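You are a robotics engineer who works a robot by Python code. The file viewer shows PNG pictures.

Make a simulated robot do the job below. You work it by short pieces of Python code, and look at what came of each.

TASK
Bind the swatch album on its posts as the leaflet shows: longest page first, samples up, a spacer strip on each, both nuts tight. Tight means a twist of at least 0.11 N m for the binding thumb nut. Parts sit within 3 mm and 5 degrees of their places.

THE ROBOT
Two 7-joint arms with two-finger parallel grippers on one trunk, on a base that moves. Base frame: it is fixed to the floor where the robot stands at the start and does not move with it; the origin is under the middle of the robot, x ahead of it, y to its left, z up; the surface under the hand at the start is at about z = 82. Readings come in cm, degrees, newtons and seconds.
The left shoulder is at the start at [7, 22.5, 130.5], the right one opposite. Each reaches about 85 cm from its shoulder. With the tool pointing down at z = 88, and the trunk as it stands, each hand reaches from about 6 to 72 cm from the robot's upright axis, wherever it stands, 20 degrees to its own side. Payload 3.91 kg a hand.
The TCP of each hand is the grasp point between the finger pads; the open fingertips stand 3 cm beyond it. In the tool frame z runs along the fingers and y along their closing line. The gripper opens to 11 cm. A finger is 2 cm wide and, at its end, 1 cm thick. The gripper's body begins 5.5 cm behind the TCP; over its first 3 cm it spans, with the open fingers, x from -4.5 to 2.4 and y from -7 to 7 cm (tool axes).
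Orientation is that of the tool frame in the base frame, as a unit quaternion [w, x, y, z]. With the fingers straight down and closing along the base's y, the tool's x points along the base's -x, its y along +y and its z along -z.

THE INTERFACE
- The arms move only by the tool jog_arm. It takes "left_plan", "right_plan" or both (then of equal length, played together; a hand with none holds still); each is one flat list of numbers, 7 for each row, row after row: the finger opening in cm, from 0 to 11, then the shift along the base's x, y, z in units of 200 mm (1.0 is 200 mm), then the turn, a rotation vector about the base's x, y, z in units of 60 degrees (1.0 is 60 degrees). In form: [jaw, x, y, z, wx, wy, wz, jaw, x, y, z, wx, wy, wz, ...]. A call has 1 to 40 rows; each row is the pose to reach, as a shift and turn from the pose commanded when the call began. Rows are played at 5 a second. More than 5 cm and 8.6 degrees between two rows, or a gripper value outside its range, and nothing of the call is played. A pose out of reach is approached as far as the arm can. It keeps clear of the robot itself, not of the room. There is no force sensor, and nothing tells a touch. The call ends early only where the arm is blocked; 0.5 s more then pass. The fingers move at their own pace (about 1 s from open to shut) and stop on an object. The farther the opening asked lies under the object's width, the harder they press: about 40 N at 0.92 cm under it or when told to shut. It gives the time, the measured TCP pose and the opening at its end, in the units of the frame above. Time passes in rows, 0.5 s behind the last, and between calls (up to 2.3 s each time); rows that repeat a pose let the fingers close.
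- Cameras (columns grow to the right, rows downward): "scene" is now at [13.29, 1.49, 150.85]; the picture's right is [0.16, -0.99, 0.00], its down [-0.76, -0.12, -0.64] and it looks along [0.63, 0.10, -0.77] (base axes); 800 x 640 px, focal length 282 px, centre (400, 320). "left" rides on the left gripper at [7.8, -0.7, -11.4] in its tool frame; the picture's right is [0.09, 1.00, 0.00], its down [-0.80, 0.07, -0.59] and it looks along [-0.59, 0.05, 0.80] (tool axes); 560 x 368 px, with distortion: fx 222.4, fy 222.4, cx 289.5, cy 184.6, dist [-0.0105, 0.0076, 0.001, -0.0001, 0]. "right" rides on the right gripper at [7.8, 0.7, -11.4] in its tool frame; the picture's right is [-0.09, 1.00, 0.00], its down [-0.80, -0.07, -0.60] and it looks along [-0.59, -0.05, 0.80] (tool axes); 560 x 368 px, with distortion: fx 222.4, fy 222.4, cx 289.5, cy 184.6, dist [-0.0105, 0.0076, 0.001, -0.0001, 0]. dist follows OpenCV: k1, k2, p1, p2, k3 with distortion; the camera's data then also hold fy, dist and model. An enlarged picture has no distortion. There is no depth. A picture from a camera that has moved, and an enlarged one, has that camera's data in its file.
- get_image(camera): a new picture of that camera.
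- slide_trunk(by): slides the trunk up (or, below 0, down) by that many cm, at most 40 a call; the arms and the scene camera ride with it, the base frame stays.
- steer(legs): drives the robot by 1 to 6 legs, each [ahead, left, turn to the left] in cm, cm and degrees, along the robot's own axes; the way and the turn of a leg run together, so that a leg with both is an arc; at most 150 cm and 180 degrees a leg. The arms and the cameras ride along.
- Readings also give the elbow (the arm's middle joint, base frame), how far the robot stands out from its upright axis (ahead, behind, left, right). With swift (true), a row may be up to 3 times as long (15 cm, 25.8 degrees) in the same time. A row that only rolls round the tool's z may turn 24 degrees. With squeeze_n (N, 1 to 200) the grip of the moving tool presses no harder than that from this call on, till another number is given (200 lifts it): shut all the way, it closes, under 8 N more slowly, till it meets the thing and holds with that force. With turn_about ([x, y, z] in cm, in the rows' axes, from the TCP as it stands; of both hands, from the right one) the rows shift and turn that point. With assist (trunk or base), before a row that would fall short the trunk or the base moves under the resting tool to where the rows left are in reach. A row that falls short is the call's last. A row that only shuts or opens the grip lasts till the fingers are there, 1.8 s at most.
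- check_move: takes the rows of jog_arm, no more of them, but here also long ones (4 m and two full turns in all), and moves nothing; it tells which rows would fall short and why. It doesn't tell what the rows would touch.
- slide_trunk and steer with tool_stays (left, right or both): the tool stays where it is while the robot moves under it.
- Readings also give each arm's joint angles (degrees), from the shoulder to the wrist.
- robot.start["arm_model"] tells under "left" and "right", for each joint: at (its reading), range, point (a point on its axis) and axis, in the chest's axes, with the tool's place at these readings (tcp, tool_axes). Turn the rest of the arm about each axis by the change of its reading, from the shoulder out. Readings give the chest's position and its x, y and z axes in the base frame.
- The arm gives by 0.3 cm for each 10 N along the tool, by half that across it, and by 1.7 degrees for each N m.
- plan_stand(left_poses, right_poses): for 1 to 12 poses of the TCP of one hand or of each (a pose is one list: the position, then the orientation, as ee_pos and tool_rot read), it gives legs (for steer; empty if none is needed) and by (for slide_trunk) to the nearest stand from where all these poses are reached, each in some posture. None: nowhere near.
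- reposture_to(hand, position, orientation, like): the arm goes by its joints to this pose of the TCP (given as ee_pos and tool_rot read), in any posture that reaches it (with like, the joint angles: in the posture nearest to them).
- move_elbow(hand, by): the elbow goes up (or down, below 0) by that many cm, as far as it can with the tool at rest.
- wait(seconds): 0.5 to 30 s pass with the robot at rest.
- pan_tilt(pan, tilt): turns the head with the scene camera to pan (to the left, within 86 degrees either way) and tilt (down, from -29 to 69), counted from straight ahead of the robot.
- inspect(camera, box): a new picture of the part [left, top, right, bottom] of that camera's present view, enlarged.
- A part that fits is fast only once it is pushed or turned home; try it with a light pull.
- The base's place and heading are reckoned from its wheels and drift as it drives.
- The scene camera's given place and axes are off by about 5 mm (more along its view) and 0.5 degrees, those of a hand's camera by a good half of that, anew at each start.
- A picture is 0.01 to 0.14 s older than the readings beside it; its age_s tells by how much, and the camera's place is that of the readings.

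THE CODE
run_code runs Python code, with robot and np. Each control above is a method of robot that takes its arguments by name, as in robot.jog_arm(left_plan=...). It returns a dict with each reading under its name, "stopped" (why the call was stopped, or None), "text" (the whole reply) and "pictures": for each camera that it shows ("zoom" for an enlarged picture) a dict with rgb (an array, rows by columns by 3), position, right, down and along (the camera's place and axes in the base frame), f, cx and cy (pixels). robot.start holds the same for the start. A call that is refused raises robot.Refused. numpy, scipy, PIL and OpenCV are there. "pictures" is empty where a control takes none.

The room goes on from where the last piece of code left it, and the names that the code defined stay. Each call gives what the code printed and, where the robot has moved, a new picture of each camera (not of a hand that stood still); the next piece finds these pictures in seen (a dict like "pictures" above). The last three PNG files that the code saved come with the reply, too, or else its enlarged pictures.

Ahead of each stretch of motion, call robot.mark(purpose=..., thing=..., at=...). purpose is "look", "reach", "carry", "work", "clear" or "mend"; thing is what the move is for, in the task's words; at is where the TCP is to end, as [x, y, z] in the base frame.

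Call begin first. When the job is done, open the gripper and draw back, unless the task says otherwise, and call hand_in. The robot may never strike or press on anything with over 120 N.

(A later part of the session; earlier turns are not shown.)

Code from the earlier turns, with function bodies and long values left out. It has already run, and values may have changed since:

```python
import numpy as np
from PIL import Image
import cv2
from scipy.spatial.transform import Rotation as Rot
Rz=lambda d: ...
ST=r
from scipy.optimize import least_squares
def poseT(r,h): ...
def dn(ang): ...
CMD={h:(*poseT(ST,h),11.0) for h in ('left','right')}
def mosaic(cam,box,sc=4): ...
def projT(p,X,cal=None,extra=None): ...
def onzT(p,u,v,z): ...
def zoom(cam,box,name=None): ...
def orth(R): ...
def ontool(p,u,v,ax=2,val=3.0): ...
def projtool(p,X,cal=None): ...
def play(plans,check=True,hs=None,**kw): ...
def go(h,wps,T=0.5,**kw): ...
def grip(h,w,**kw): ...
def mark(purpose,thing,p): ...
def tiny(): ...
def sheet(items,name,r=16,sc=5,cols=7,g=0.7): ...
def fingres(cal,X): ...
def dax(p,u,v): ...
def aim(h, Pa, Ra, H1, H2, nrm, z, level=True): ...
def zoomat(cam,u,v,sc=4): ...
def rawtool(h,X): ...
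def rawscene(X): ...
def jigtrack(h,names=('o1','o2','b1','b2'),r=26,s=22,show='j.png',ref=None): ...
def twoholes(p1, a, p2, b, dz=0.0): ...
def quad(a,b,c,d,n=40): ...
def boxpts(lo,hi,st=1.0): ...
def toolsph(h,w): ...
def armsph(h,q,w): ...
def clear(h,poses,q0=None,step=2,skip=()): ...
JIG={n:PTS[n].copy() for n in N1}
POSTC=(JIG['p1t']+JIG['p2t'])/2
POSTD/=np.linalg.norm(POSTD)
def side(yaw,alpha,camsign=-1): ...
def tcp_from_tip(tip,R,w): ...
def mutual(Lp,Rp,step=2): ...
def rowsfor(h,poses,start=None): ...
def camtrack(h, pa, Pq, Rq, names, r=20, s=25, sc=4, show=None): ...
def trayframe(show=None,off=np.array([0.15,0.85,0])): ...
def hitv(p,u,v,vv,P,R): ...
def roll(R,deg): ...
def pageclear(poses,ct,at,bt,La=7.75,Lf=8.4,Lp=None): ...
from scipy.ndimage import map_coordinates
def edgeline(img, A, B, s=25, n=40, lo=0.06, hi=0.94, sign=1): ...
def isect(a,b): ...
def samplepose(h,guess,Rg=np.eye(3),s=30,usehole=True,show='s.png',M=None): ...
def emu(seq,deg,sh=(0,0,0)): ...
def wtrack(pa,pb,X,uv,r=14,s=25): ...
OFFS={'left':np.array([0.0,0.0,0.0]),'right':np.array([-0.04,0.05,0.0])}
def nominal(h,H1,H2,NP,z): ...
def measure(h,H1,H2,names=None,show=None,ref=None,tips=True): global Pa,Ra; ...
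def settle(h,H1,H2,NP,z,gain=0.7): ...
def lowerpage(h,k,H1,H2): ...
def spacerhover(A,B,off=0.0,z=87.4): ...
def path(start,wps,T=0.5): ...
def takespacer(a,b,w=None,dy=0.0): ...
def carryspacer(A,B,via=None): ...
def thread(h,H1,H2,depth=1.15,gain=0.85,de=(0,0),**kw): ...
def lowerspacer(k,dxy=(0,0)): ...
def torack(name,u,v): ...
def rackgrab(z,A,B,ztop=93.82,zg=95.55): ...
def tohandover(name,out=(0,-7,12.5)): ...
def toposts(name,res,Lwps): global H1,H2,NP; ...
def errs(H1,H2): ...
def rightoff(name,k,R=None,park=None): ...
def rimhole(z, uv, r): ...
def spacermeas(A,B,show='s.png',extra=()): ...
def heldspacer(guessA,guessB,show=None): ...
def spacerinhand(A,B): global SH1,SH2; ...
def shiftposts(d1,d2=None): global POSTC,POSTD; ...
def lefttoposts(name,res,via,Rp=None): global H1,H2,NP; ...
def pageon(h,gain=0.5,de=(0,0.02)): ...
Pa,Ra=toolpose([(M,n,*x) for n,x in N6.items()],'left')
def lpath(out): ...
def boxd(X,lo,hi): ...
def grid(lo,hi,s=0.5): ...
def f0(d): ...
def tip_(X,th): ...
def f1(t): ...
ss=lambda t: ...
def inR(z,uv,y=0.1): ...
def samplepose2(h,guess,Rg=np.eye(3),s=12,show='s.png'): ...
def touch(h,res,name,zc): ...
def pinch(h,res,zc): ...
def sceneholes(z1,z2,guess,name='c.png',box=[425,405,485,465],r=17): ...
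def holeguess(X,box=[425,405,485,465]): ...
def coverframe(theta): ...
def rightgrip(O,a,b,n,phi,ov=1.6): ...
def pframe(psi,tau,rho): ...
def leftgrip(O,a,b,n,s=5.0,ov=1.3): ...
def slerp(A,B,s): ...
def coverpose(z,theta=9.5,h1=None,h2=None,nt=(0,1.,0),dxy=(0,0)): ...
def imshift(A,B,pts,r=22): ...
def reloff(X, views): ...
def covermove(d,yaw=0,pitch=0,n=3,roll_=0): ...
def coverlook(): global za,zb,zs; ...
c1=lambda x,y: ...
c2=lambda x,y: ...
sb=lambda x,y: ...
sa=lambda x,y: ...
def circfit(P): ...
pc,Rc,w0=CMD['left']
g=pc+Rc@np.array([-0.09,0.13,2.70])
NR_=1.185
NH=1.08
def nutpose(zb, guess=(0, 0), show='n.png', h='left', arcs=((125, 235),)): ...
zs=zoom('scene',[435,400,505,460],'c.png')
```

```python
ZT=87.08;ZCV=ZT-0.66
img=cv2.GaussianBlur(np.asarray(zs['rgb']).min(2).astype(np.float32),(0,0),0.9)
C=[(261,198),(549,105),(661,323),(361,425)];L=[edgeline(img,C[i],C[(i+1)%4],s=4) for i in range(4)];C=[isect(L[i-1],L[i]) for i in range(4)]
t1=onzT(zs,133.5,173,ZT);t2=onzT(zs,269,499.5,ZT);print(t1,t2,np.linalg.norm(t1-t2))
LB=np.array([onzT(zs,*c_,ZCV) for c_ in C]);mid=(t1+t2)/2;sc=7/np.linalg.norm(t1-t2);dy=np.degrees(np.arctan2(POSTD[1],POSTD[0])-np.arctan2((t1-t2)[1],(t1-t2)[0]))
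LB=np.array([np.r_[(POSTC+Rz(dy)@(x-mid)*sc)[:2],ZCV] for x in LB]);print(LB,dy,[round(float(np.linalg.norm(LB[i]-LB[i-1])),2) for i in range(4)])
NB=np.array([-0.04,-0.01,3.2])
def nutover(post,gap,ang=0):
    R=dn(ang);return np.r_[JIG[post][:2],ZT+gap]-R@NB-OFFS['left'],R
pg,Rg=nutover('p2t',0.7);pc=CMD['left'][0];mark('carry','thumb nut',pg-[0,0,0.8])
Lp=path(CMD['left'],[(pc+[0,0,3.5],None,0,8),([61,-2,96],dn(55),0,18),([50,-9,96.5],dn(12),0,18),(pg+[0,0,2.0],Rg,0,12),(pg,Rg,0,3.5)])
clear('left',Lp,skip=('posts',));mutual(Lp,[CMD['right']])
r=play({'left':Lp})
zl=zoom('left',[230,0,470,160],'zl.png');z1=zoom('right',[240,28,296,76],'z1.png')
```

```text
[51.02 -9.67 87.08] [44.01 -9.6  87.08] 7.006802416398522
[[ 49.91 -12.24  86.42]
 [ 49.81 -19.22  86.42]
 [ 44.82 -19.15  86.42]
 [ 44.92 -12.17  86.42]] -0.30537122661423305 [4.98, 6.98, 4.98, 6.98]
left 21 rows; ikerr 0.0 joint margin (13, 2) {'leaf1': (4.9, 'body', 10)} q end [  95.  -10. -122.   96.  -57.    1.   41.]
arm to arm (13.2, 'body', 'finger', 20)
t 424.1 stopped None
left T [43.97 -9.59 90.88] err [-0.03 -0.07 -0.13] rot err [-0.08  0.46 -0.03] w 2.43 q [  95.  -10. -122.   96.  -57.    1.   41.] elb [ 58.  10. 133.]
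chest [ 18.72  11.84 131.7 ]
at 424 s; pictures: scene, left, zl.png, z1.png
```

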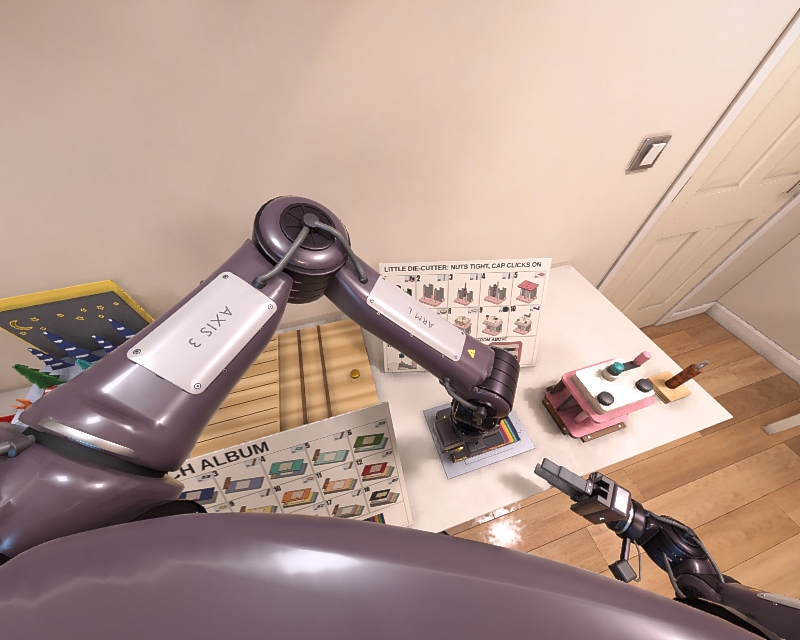

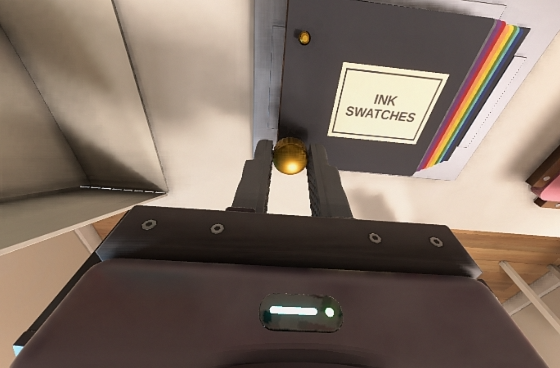

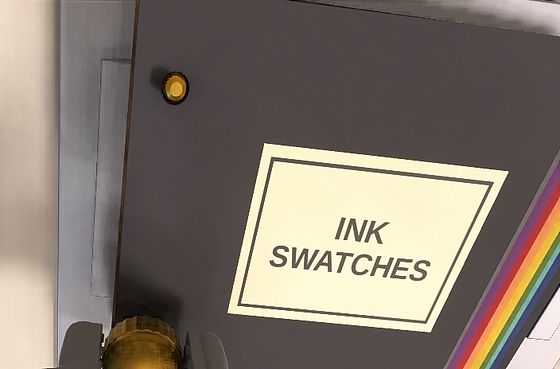

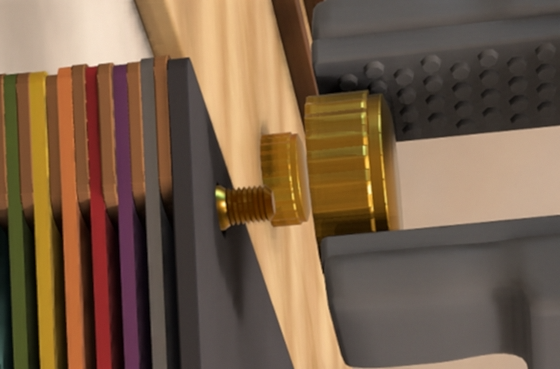

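```python
def labelpose(stud=None,s=12,show='j.png',h='left',corners=(0,1,2,3)):
    global Pa,Ra
    P,R=poseT(ST,h)[:2];Lt=(LB-P)@R;uv=np.array([rawtool(h,x) for x in Lt]);lo=np.maximum(uv.min(0)-14,0);hi=np.minimum(uv.max(0)+14,[559,260])
    M=mosaic(h,[lo[0],lo[1],hi[0],hi[1]],4);img=cv2.GaussianBlur(np.asarray(M['rgb']).min(2).astype(np.float32),(0,0),0.9)
    C=projtool(M,Lt)
    for ss_ in (s,4):
        L=[edgeline2(img,C[i],C[(i+1)%4],s=ss_) for i in range(4)];C=np.array([isect(L[i-1],L[i]) for i in range(4)])
    ob=[(M,LB[i],C[i]) for i in corners]
    if stud:
        X=R.T@(JIG[stud]-P);z=zoomat(h,*rawtool(h,X),6);ob.append((z,JIG[stud],studtip(z,X)))
    def f(x):
        Rr=Rot.from_rotvec(x[3:]).as_matrix()@R
        return np.r_[np.concatenate([(projtool(p,Rr.T@(X-P-x[:3]))[0]-uv)/p['f']/0.001 for p,X,uv in ob]),x[3:5]/np.radians(0.25),x[5]/np.radians(1)]
    s_=least_squares(f,np.zeros(6));Pa=P+s_.x[:3];Ra=Rot.from_rotvec(s_.x[3:]).as_matrix()@R
    print('tool',Pa.round(2),'minus cmd',(Pa-CMD[h][0]).round(2),'tilt',np.degrees(Ra[:2,2]).round(2),'res',np.abs(s_.fun).max().round(1))
    if show: sheet([('',p,*uv) for p,X,uv in ob],show,r=30,sc=2,cols=len(ob))
def edgeline2(img,A,B,s):
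    # outermost bright-to-dark step
    A=np.array(A,float);B=np.array(B,float);d=(B-A)/np.linalg.norm(B-A);nn=np.array([d[1],-d[0]]);P=[];t=np.arange(-s,s+.01,.25)
    for k in np.linspace(0.08,0.92,30):
        c=A+(B-A)*k;X=c[None]+t[:,None]*nn;pr=map_coordinates(img,[X[:,1],X[:,0]],order=1,mode='nearest');g=-np.gradient(pr)
        pk=[i for i in range(1,len(g)-1) if g[i]>=g[i-1] and g[i]>g[i+1] and g[i]>0.5*g.max()]
        if not pk: continue
        i=pk[-1];w=g[max(0,i-5):i+6].clip(0);P.append(c+nn*(t[max(0,i-5):i+6]@w/max(w.sum(),1e-9)))
    P=np.array(P);best=None;rng=np.random.default_rng(0)
    for it in range(100):
        i,j=rng.choice(len(P),2,replace=False);e=(P[j]-P[i])/np.linalg.norm(P[j]-P[i]);k=np.abs((P-P[i])@[e[1],-e[0]])<0.7
        if best is None or k.sum()>best.sum(): best=k
    c=P[best].mean(0);return c,np.linalg.svd(P[best]-c)[2][0],best.mean()
def studtip(z,X):
    im=cv2.GaussianBlur(np.asarray(z['rgb']).astype(np.float32),(0,0),0.9);th=np.linspace(0,2*np.pi,32,endpoint=False);u0=projtool(z,X)[0];best=(-1,)
    ring=lambda r:projtool(z,np.c_[X[0]+r*np.cos(th),X[1]+r*np.sin(th),np.full(32,X[2])])
    Ri,Ro=ring(0.125),ring(0.18)
    for du in np.arange(-22,22.1,1):
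        for dv in np.arange(-22,22.1,1):
            a=np.stack([map_coordinates(im[...,k],[Ri[:,1]+dv,Ri[:,0]+du],order=1) for k in (0,1)]);b=np.stack([map_coordinates(im[...,k],[Ro[:,1]+dv,Ro[:,0]+du],order=1) for k in (0,1)])
            sc=np.abs(a-b).mean()-1.5*a.std(1).mean()
            if sc>best[0]: best=(sc,du,dv)
    return u0+best[1:]
labelpose('p1t',s=20);c=nutpose(3.2,arcs=((140,220),),show=None)
print('nut minus stud',Pa+Ra@np.r_[c,3.2]-JIG['p2t'])
```

```text
tool [44.05 -9.41 90.97] minus cmd [ 0.06  0.11 -0.04] tilt [-0.77  0.15] res 2.7
nut at [-0.04 -0.01] fit 0.004
nut minus stud [-0.08  0.16  0.69]
at 424 s; pictures: j.png
```

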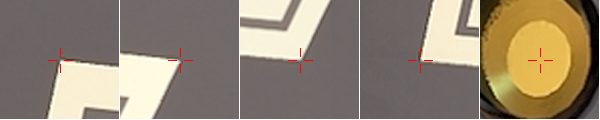

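```python
def circleT(z,C,r,col,o,n=48):
    for u,v in projT(z,np.array([[C[0]+r*np.cos(t),C[1]+r*np.sin(t),C[2]] for t in np.linspace(0,6.283,n)])): cv2.circle(o,(int(round(u)),int(round(v))),1,col,-1)
z1=zoomat('right',268,54,6);o=np.asarray(z1['rgb']).copy();Image.fromarray((255*(o/255.)**0.7).astype(np.uint8)).resize((1120,736),Image.BICUBIC).save('z1.png')
print(projT(z1,JIG['p2t']),projT(z1,JIG['p2t']+[0,0,1]),projT(z1,JIG['p2t']+[0,1,0]),projT(z1,JIG['p2t']+[1,0,0]))
zs=zoom('scene',[425,430,475,470],'c.png')
```

```text
[[275.1  192.24]] [[326.34 187.04]] [[272.72 141.36]] [[284.47 222.4 ]]
at 424 s; pictures: z1.png, c.png
```

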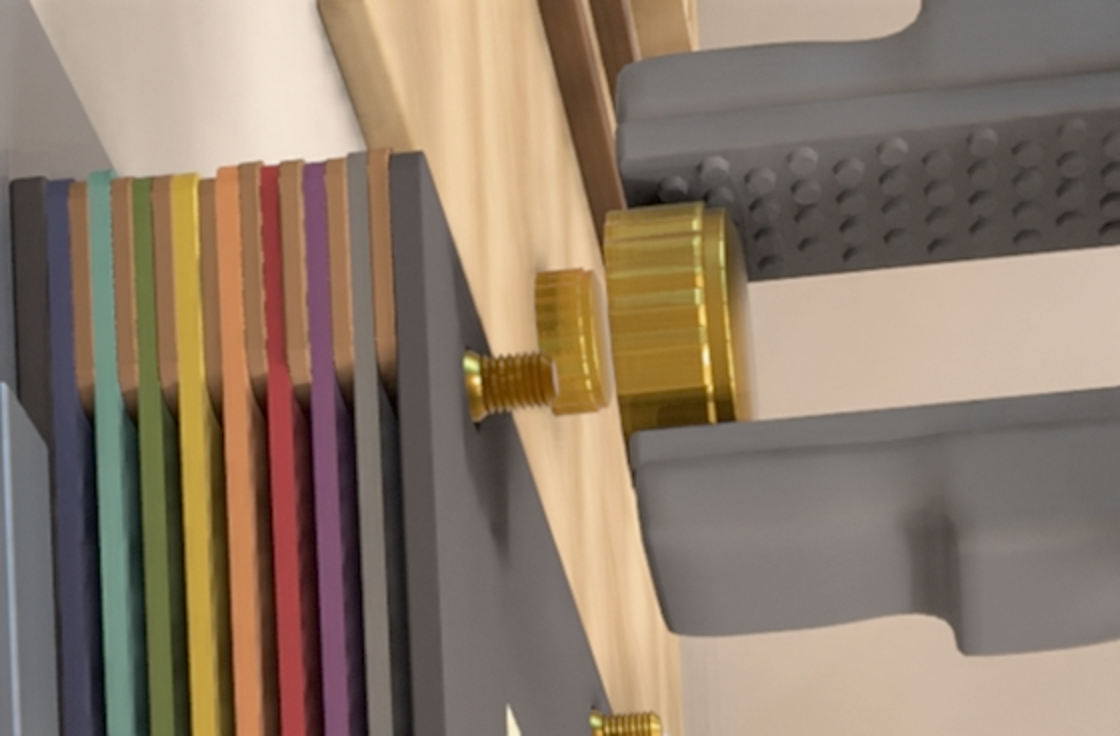

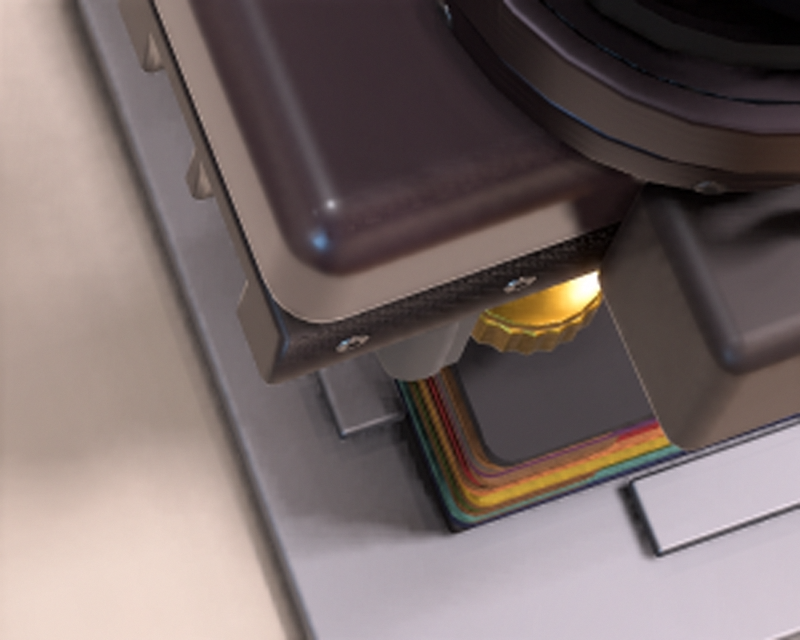

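```python
def nutmove(d,rv=(0,0,0),n=2,w=None):
    pc,Rc,w0=CMD['left'];O=pc+Rc@NB;out=[]
    for s in (ss(np.arange(1,n+1)/n) if n>2 else np.arange(1,n+1)/n):
        Q=Rot.from_rotvec(np.radians(rv)*s).as_matrix();out.append((O+np.array(d)*s+Q@(pc-O),Q@Rc,w0 if w is None else w))
    return play({'left':out},check=False)
def sideview(name='z1.png',post='p2t'):
    P,R=poseT(ST,'right')[:2];z=zoomat('right',*rawtool('right',R.T@(JIG[post]-P)),6);u,v=projT(z,JIG[post])[0].astype(int)
    o=np.asarray(z['rgb'])[v-110:v+110,u-130:u+150];Image.fromarray((255*(o/255.)**0.7).astype(np.uint8)).resize((1120,880),Image.BICUBIC).save(name);return z
nutmove([0.04,-0.11,-0.52],rv=(0,-0.5,0))
labelpose('p1t',s=16,show=None);print('nut minus stud',Pa+Ra@NB-JIG['p2t']);sideview();
```

```text
t 424.8 stopped None
left T [44.12 -9.84 90.53] err [ 0.11 -0.21  0.04] rot err [ 0.34  0.36 -0.03] w 2.43 q [  94.  -10. -122.   96.  -57.    1.   41.] elb [ 58.  10. 133.]
chest [ 18.73  11.84 131.7 ]
tool [ 43.97 -10.07  90.41] minus cmd [-0.04 -0.44 -0.08] tilt [0.25 0.76] res 9.8
nut minus stud [-0.1  -0.46  0.14]
at 425 s; pictures: scene, left, z1.png
```

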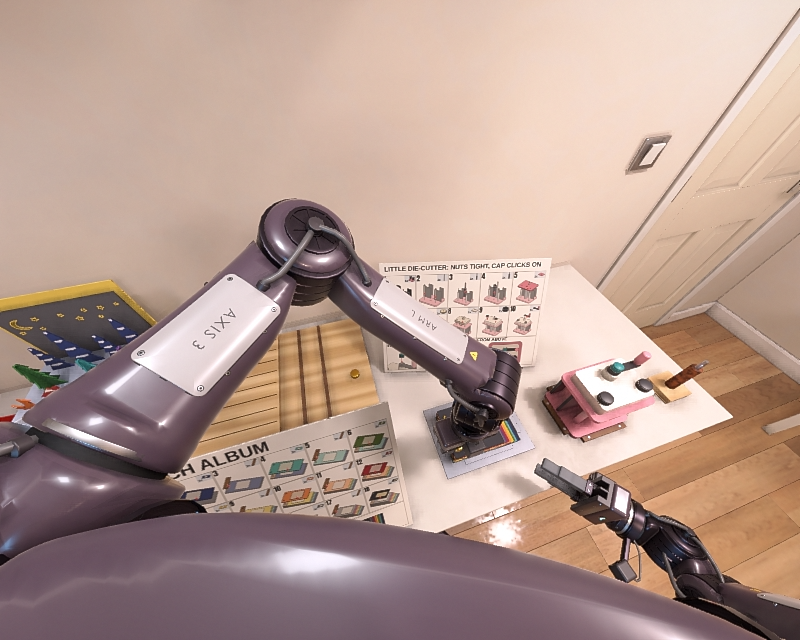

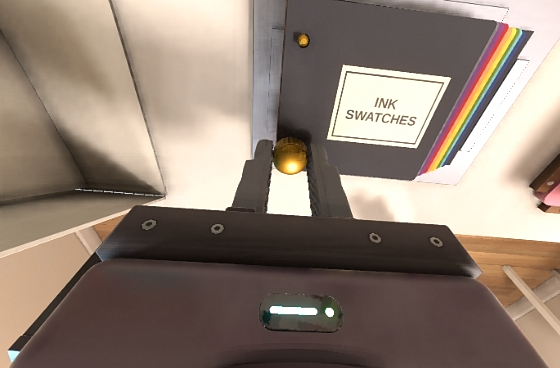

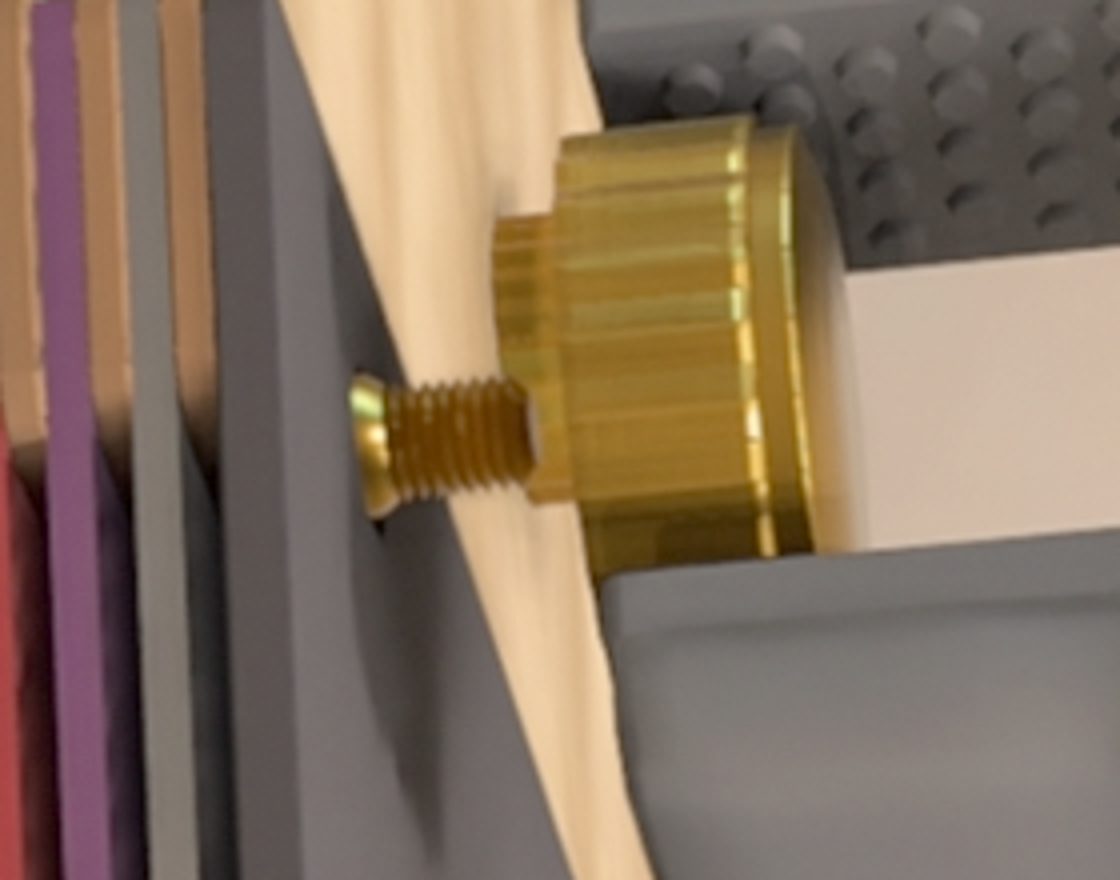

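```python
labelpose('p1t',s=26);print('nut minus stud',Pa+Ra@NB-JIG['p2t'])
labelpose(None,s=26,show=None);print('nut minus stud',Pa+Ra@NB-JIG['p2t'])
```

```text
tool [43.99 -9.74 90.18] minus cmd [-0.02 -0.11 -0.31] tilt [-0.03  0.45] res 13.2
nut minus stud [-0.1  -0.14 -0.1 ]
tool [44.05 -9.53 90.5 ] minus cmd [0.04 0.1  0.01] tilt [0.09 0.37] res 0.2
nut minus stud [-0.03  0.06  0.22]
at 425 s; pictures: j.png
```

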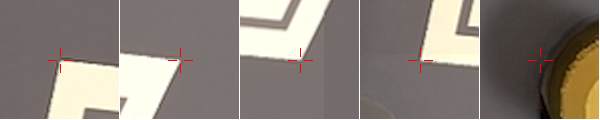

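```python
X=Ra.T@(JIG['p1t']-Pa);z=zoomat('left',*rawtool('left',X),6);uv=studtip(z,X);sheet([('',z,*uv)],'j.png',r=50,sc=3,cols=1)
print(Pa+Ra@ontool(z,*uv,2,X[2])-JIG['p1t'])
```

```text
[-0.08 -0.01 -0.  ]
at 425 s; pictures: j.png
```

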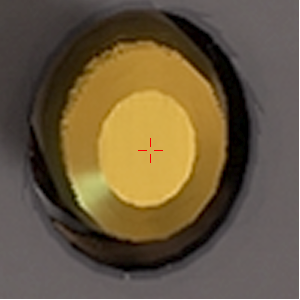

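```python
LB=LB+[0.06,0.0,0]
mark('work','thumb nut',CMD['left'][0]-[0,0,0.55])
nutmove([-0.04,-0.02,-0.55],n=3)
labelpose(None,s=22,show=None);c=nutpose(3.2,arcs=((140,220),),show=None);print('nut minus stud',Pa+Ra@NB-JIG['p2t']);sideview();
```

```text
t 425.9 stopped None
left T [43.94 -9.63 90.06] err [-0.02  0.02  0.12] rot err [ 0.1   0.26 -0.15] w 2.43 q [  94.  -11. -123.   95.  -56.    0.   41.] elb [ 58.  10. 132.]
chest [ 18.67  11.81 131.69]
tool [43.99 -9.53 89.86] minus cmd [ 0.02  0.12 -0.08] tilt [0.25 0.12] res 0.2
nut at [-0.06 -0.01] fit 0.003
nut minus stud [-0.08  0.05 -0.42]
at 426 s; pictures: scene, left, z1.png
```

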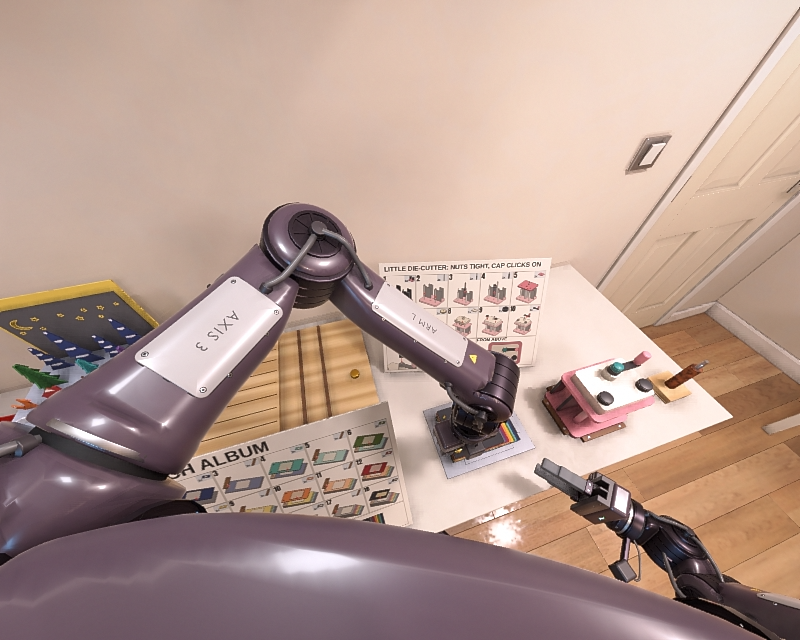

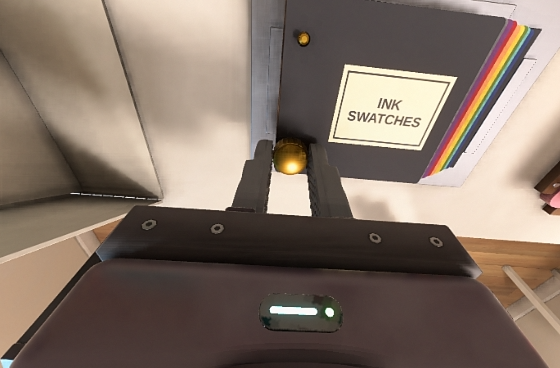

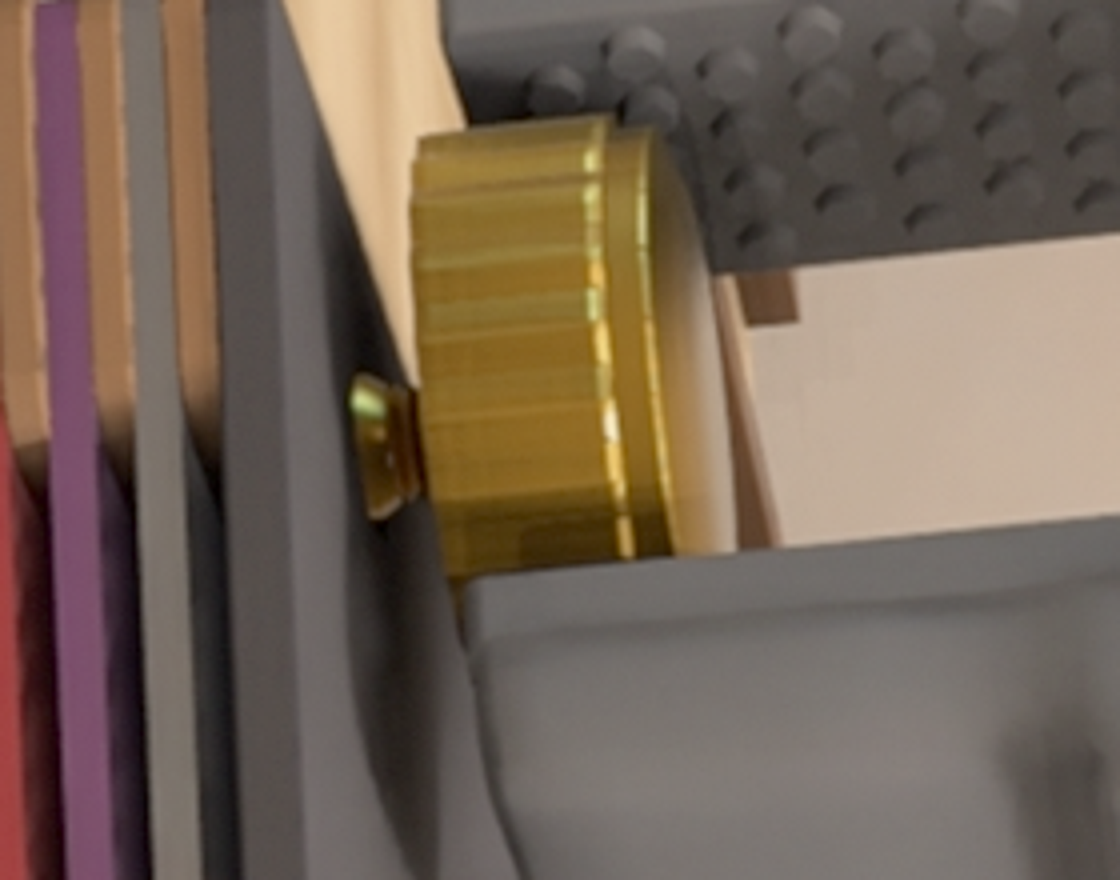

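```python
nutmove([0.02,-0.02,-0.25],n=2)
labelpose(None,s=22,show=None);c=nutpose(3.2,arcs=((140,220),),show=None);print('nut minus stud',Pa+Ra@NB-JIG['p2t']);sideview();
```

```text
t 426.7 stopped None
left T [43.92 -9.74 89.84] err [-0.07 -0.07  0.15] rot err [ 0.1   0.26 -0.15] w 2.43 q [  93.  -11. -123.   95.  -56.    0.   41.] elb [ 58.  10. 132.]
chest [ 18.63  11.95 131.62]
tool [43.99 -9.53 89.86] minus cmd [0.   0.14 0.17] tilt [0.21 0.15] res 0.2
nut at [-0.06 -0.01] fit 0.004
nut minus stud [-0.08  0.04 -0.42]
at 427 s; pictures: scene, z1.png
```

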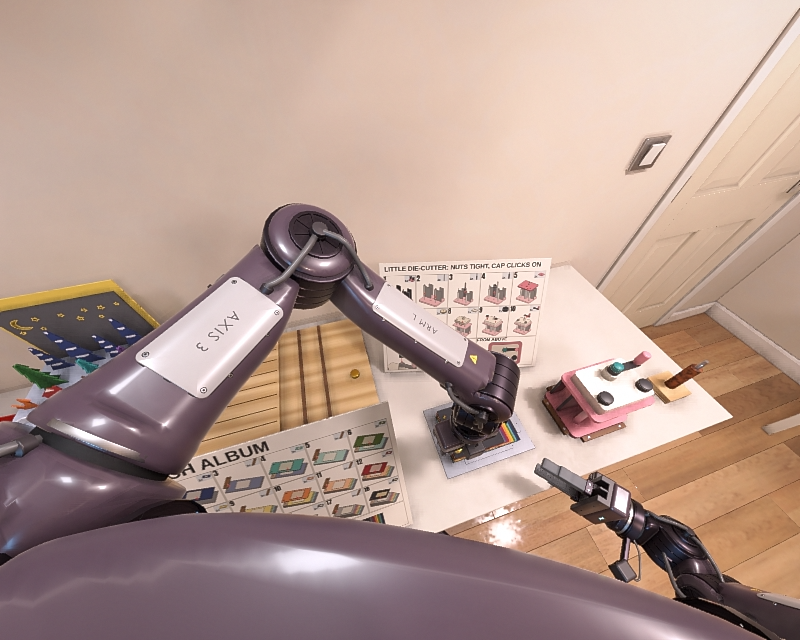

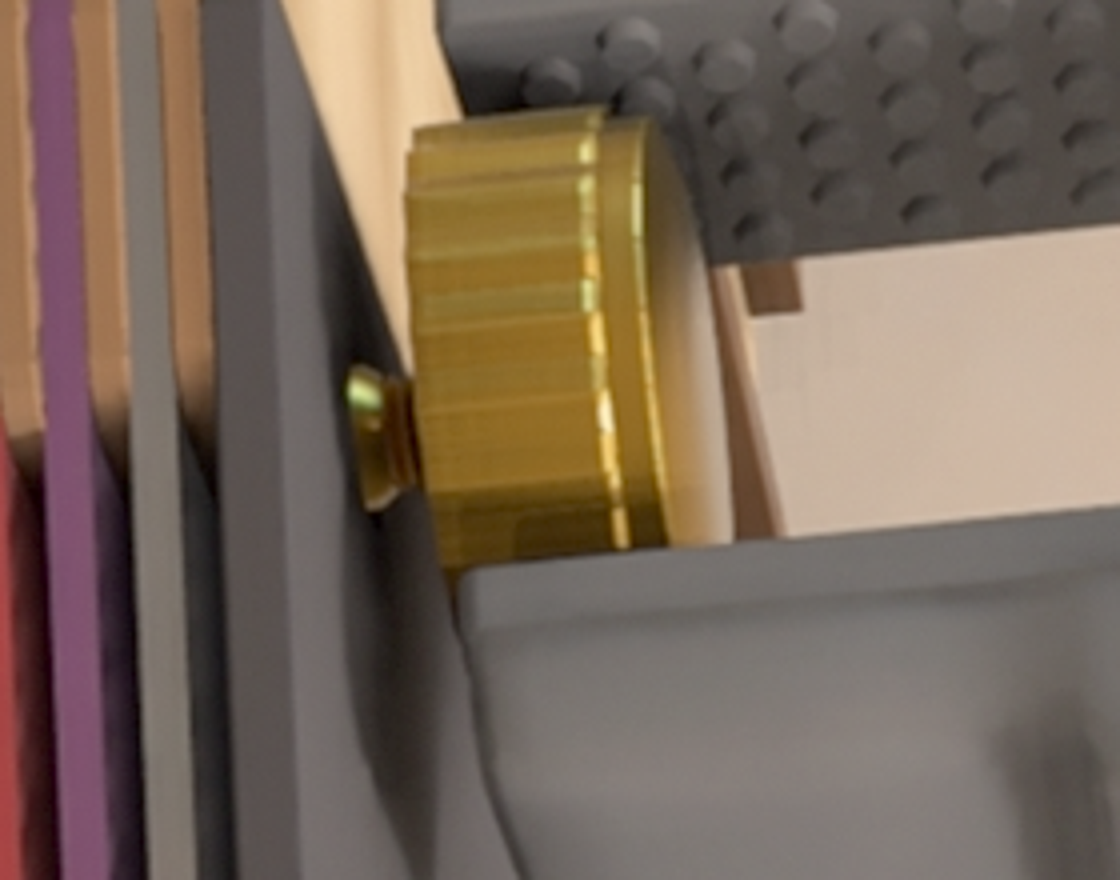

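```python
def rollrows(deg,w,start=None,vmax=21.,dp=(0,0,0)):
    p,R,_=start or CMD['left'];n=int(np.ceil(abs(deg)/vmax))+1
    v=np.ones(n);v[0]=v[-1]=0.5;s=np.cumsum(v)/v.sum()
    return [(p+np.array(dp)*k,R@Rz(deg*k),w) for k in s]
Lp=rollrows(200,0);clear('left',Lp,step=1,skip=('posts',));mutual(Lp,[CMD['right']],step=1)
print(robot.check_move(left_plan=rowsfor('left',Lp))['text']);tiny()
```

```text
left 11 rows; ikerr 0.0 joint margin (0, 2) {} q end [ 109.  -23. -138.   97.  -34.   11. -145.]
arm to arm (10.9, 'camera', 'finger', 6)
every row is in reach
at 427 s; pictures: scene, t.png
```

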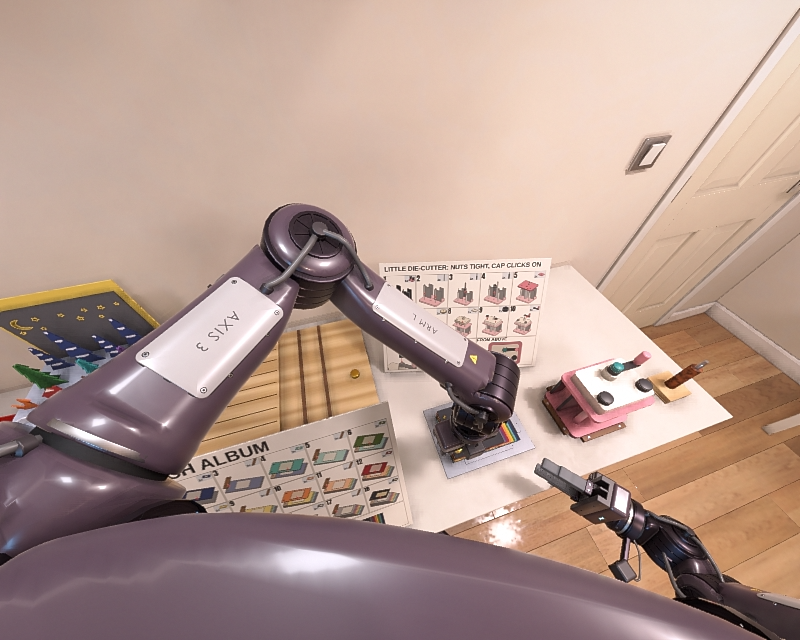

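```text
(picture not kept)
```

```python
mark('work','thumb nut',CMD['left'][0])
r=play({'left':rollrows(180,0)})
c=nutpose(3.2,arcs=((140,220),));z1=sideview()
```

```text
t 429.2 stopped None
left T [44.07 -9.71 89.73] err [ 0.09 -0.04  0.04] rot err [-0.24  0.4  -0.03] w 2.43 q [  92.  -10. -122.   95.  -57.   -1. -140.] elb [ 58.  10. 132.]
chest [ 18.61  11.94 131.59]
nut at [-0.12 -0.01] fit 0.004
at 429 s; pictures: scene, left, n.png, z1.png
```

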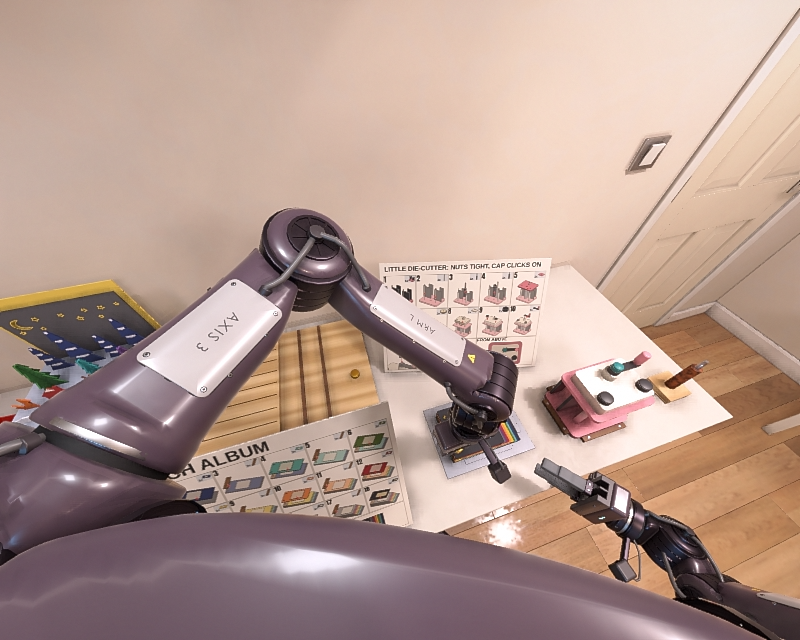

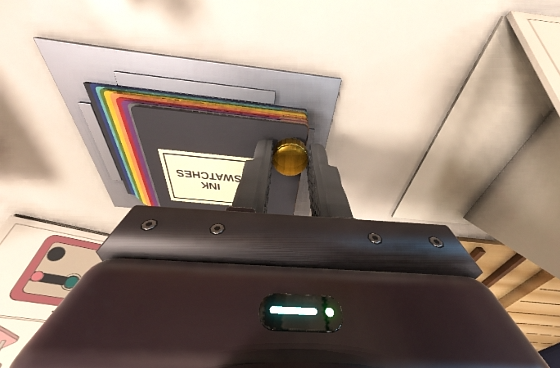

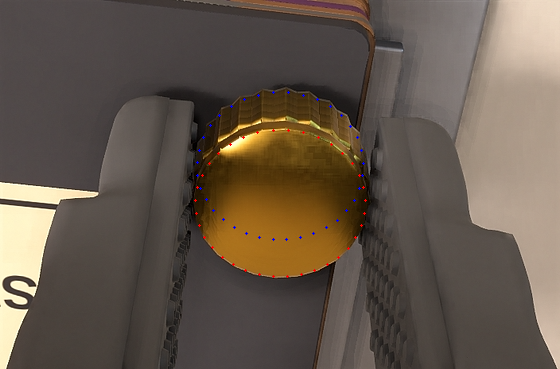

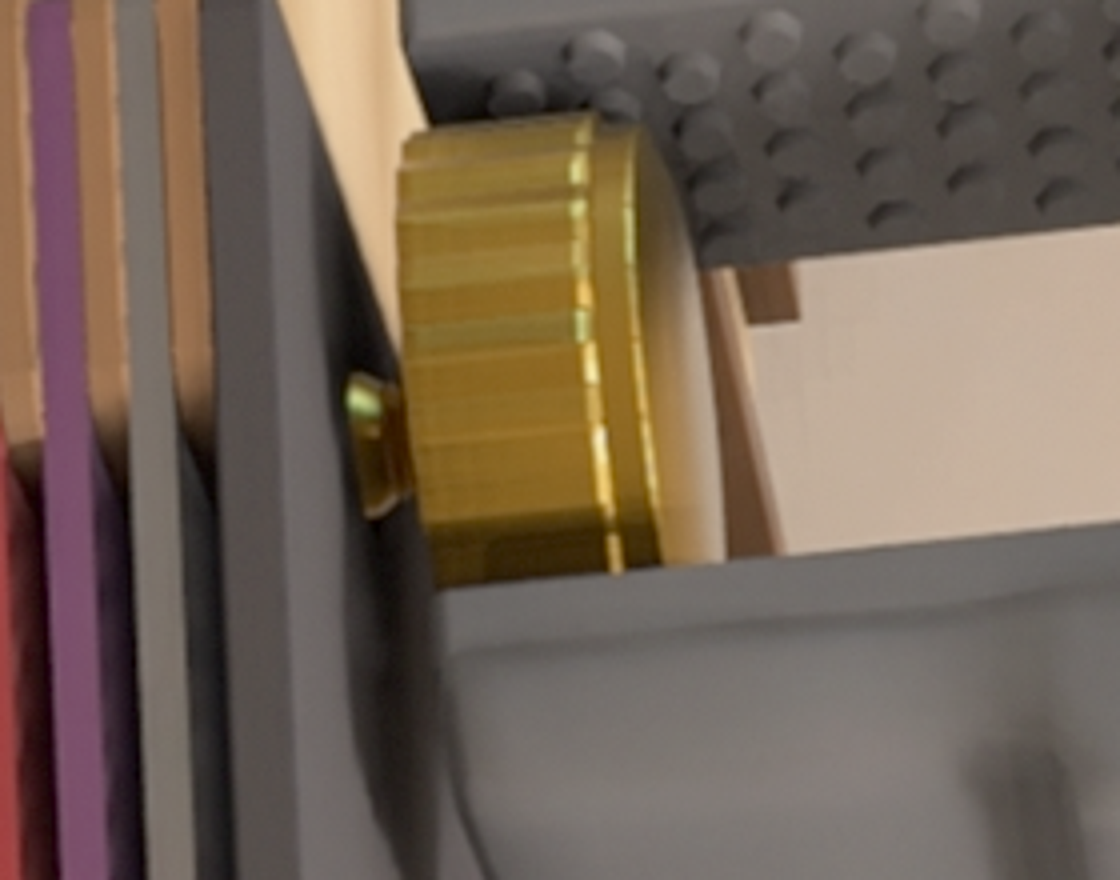

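```python
def backrows(deg,dp=(0,0,0),wo=3.3,start=None):
    p,R,_=start or CMD['left'];p1=p+np.array(dp,float);first=[(p,R,wo),(p1,R@Rz(-8),wo)]
    n=int(np.ceil((deg-8)/23.))+0;v=np.ones(n+1);v[-1]=0.45;v[0]=0.85;s=np.cumsum(v)/v.sum()
    return first+[(p1,R@Rz(-8-(deg-8)*k),wo) for k in s]
def nutgap(post='p2t',name='z1.png'):
    return sideview(name,post)
Lp=backrows(300,(0,0,0.38));clear('left',Lp,step=1,skip=('posts',))
mark('work','thumb nut',Lp[-1][0]);r=play({'left':Lp})
for zb_ in (3.3,3.5): nutpose(zb_,show=None)
c=nutpose(3.4);z1=sideview()
```

```text
left 16 rows; ikerr 0.0 joint margin (0, 5) {'leaf1': (2.7, 'camera', 12)} q end [ 66.  -0. -96.  89. -84. -24. 145.]
t 433.3 stopped None
left T [44.25 -9.68 89.92] err [ 0.26 -0.01 -0.15] rot err [0.22 0.21 0.35] w 3.36 q [  78.   -3. -107.   92.  -74.  -13.  152.] elb [ 59.  13. 125.]
chest [ 18.79  11.89 131.3 ]
nut at [ 0.1  -0.24] fit 0.003
nut at [-0.03 -0.24] fit 0.004
nut at [ 0.03 -0.24] fit 0.003
at 433 s; pictures: scene, left, n.png, z1.png
```

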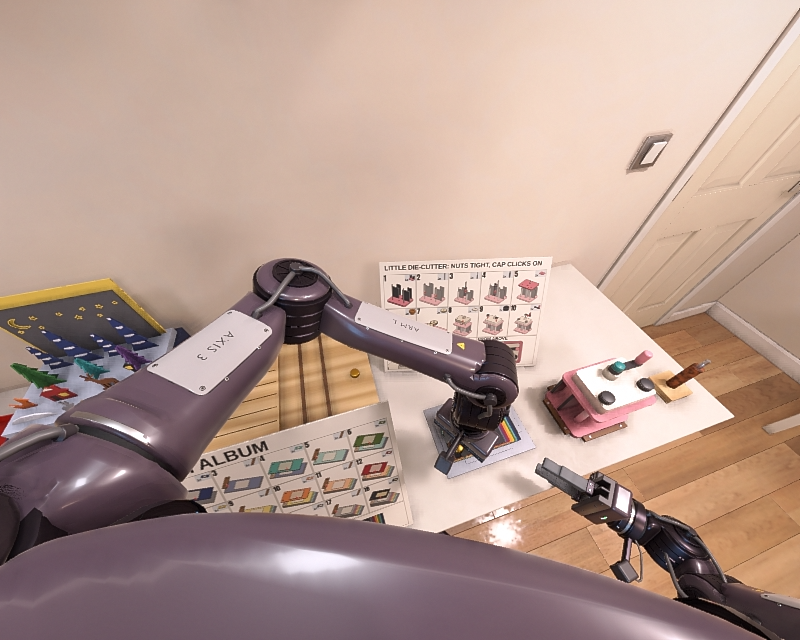

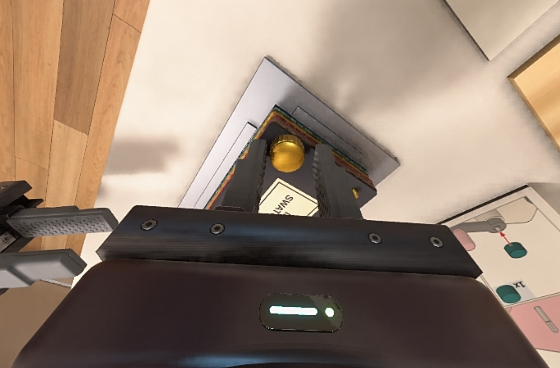

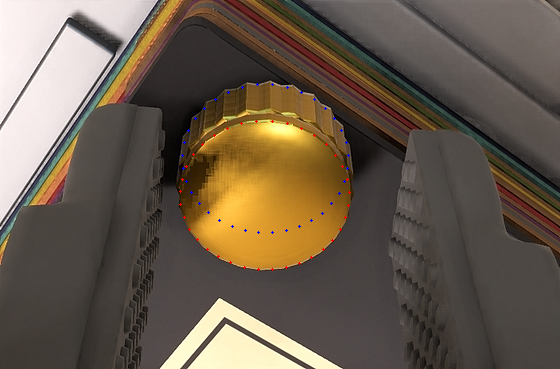

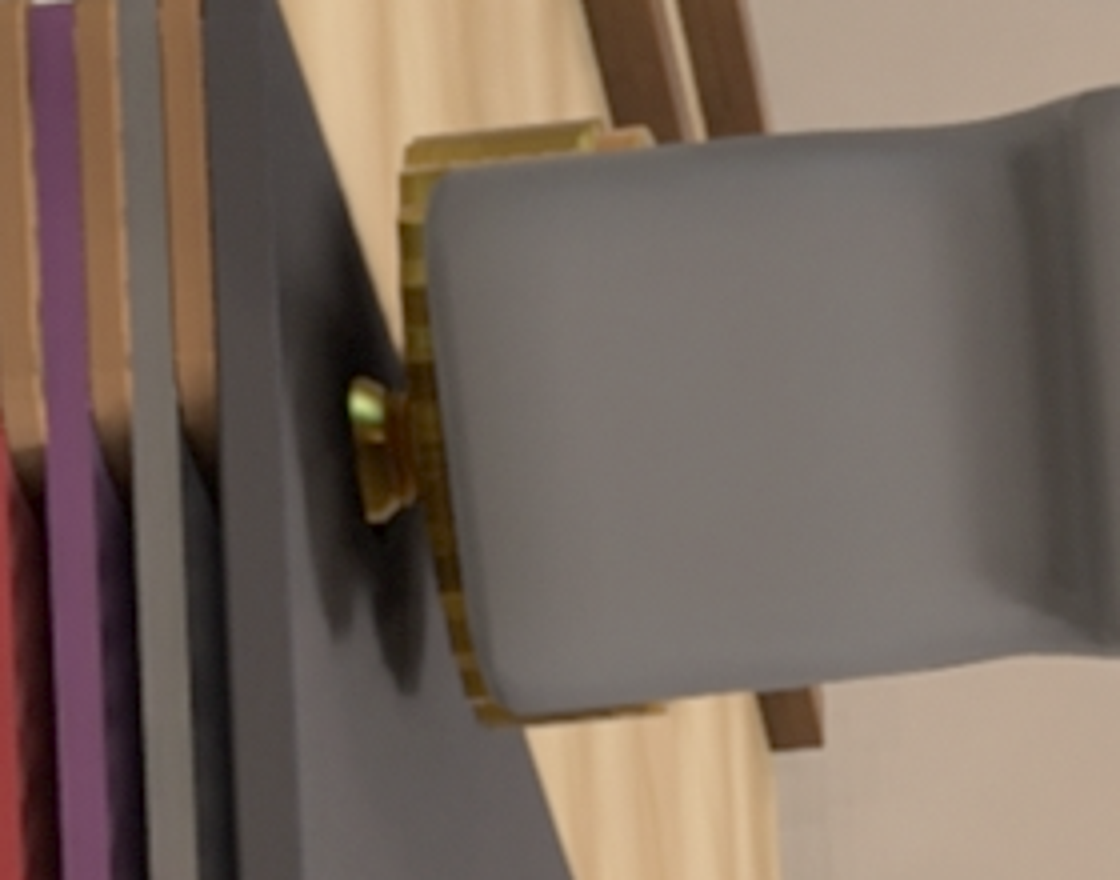

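```python
pc,Rc,w=CMD['left'];play({'left':[(pc+Rc@np.array([0.04,-0.17,0]),Rc,w)]},check=False)
c=nutpose(3.35,show='n.png')
```

```text
t 433.7 stopped None
left T [43.95 -9.65 89.99] err [ 0.13  0.07 -0.08] rot err [0.25 0.05 0.19] w 3.36 q [  78.   -3. -107.   92.  -74.  -13.  152.] elb [ 59.  13. 125.]
chest [ 18.77  11.88 131.3 ]
nut at [-0.04 -0.11] fit 0.003
at 434 s; pictures: scene, n.png
```

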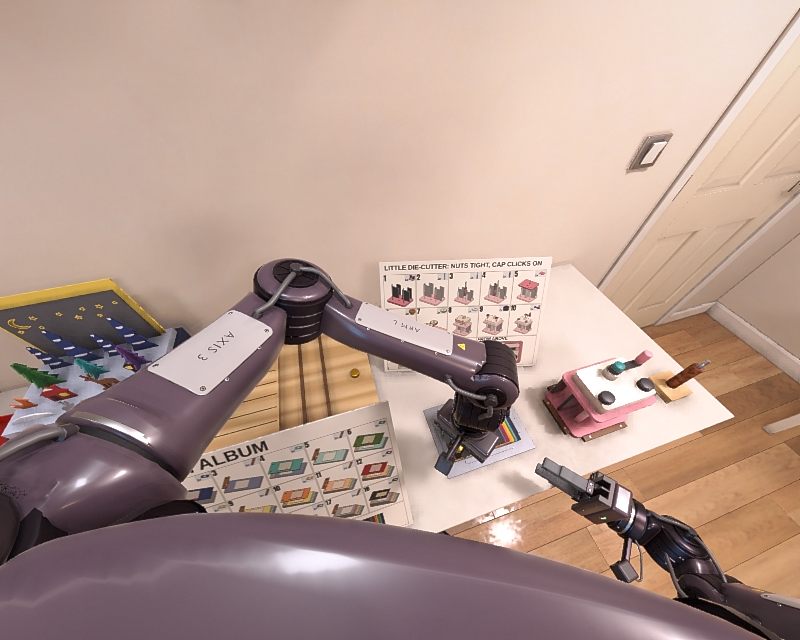

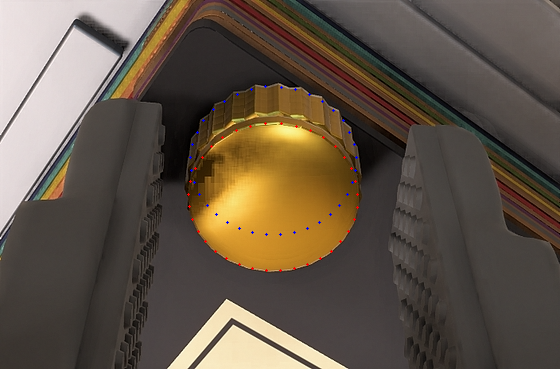

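```python
pc,Rc,w=CMD['left'];p1=pc+Rc@np.array([-0.02,-0.06,0])
rows=[(p1,Rc,3.3),(p1,Rc,0)]+rollrows(300,0,start=(p1,Rc,0))
mark('work','thumb nut',p1);r=play({'left':rows},squeeze_n=12)
c=nutpose(3.35,arcs=((140,220),));z1=sideview()
```

```text
t 439.2 stopped None
left T [43.95 -9.84 90.02] err [ 0.18 -0.07 -0.05] rot err [-0.03  0.04  0.2 ] w 2.33 q [  96.  -12. -123.   96.  -56.    2. -137.] elb [ 57.  10. 133.]
chest [ 18.77  11.89 130.99]
nut at [-0.06 -0.  ] fit 0.004
at 440 s; pictures: scene, left, n.png, z1.png
```

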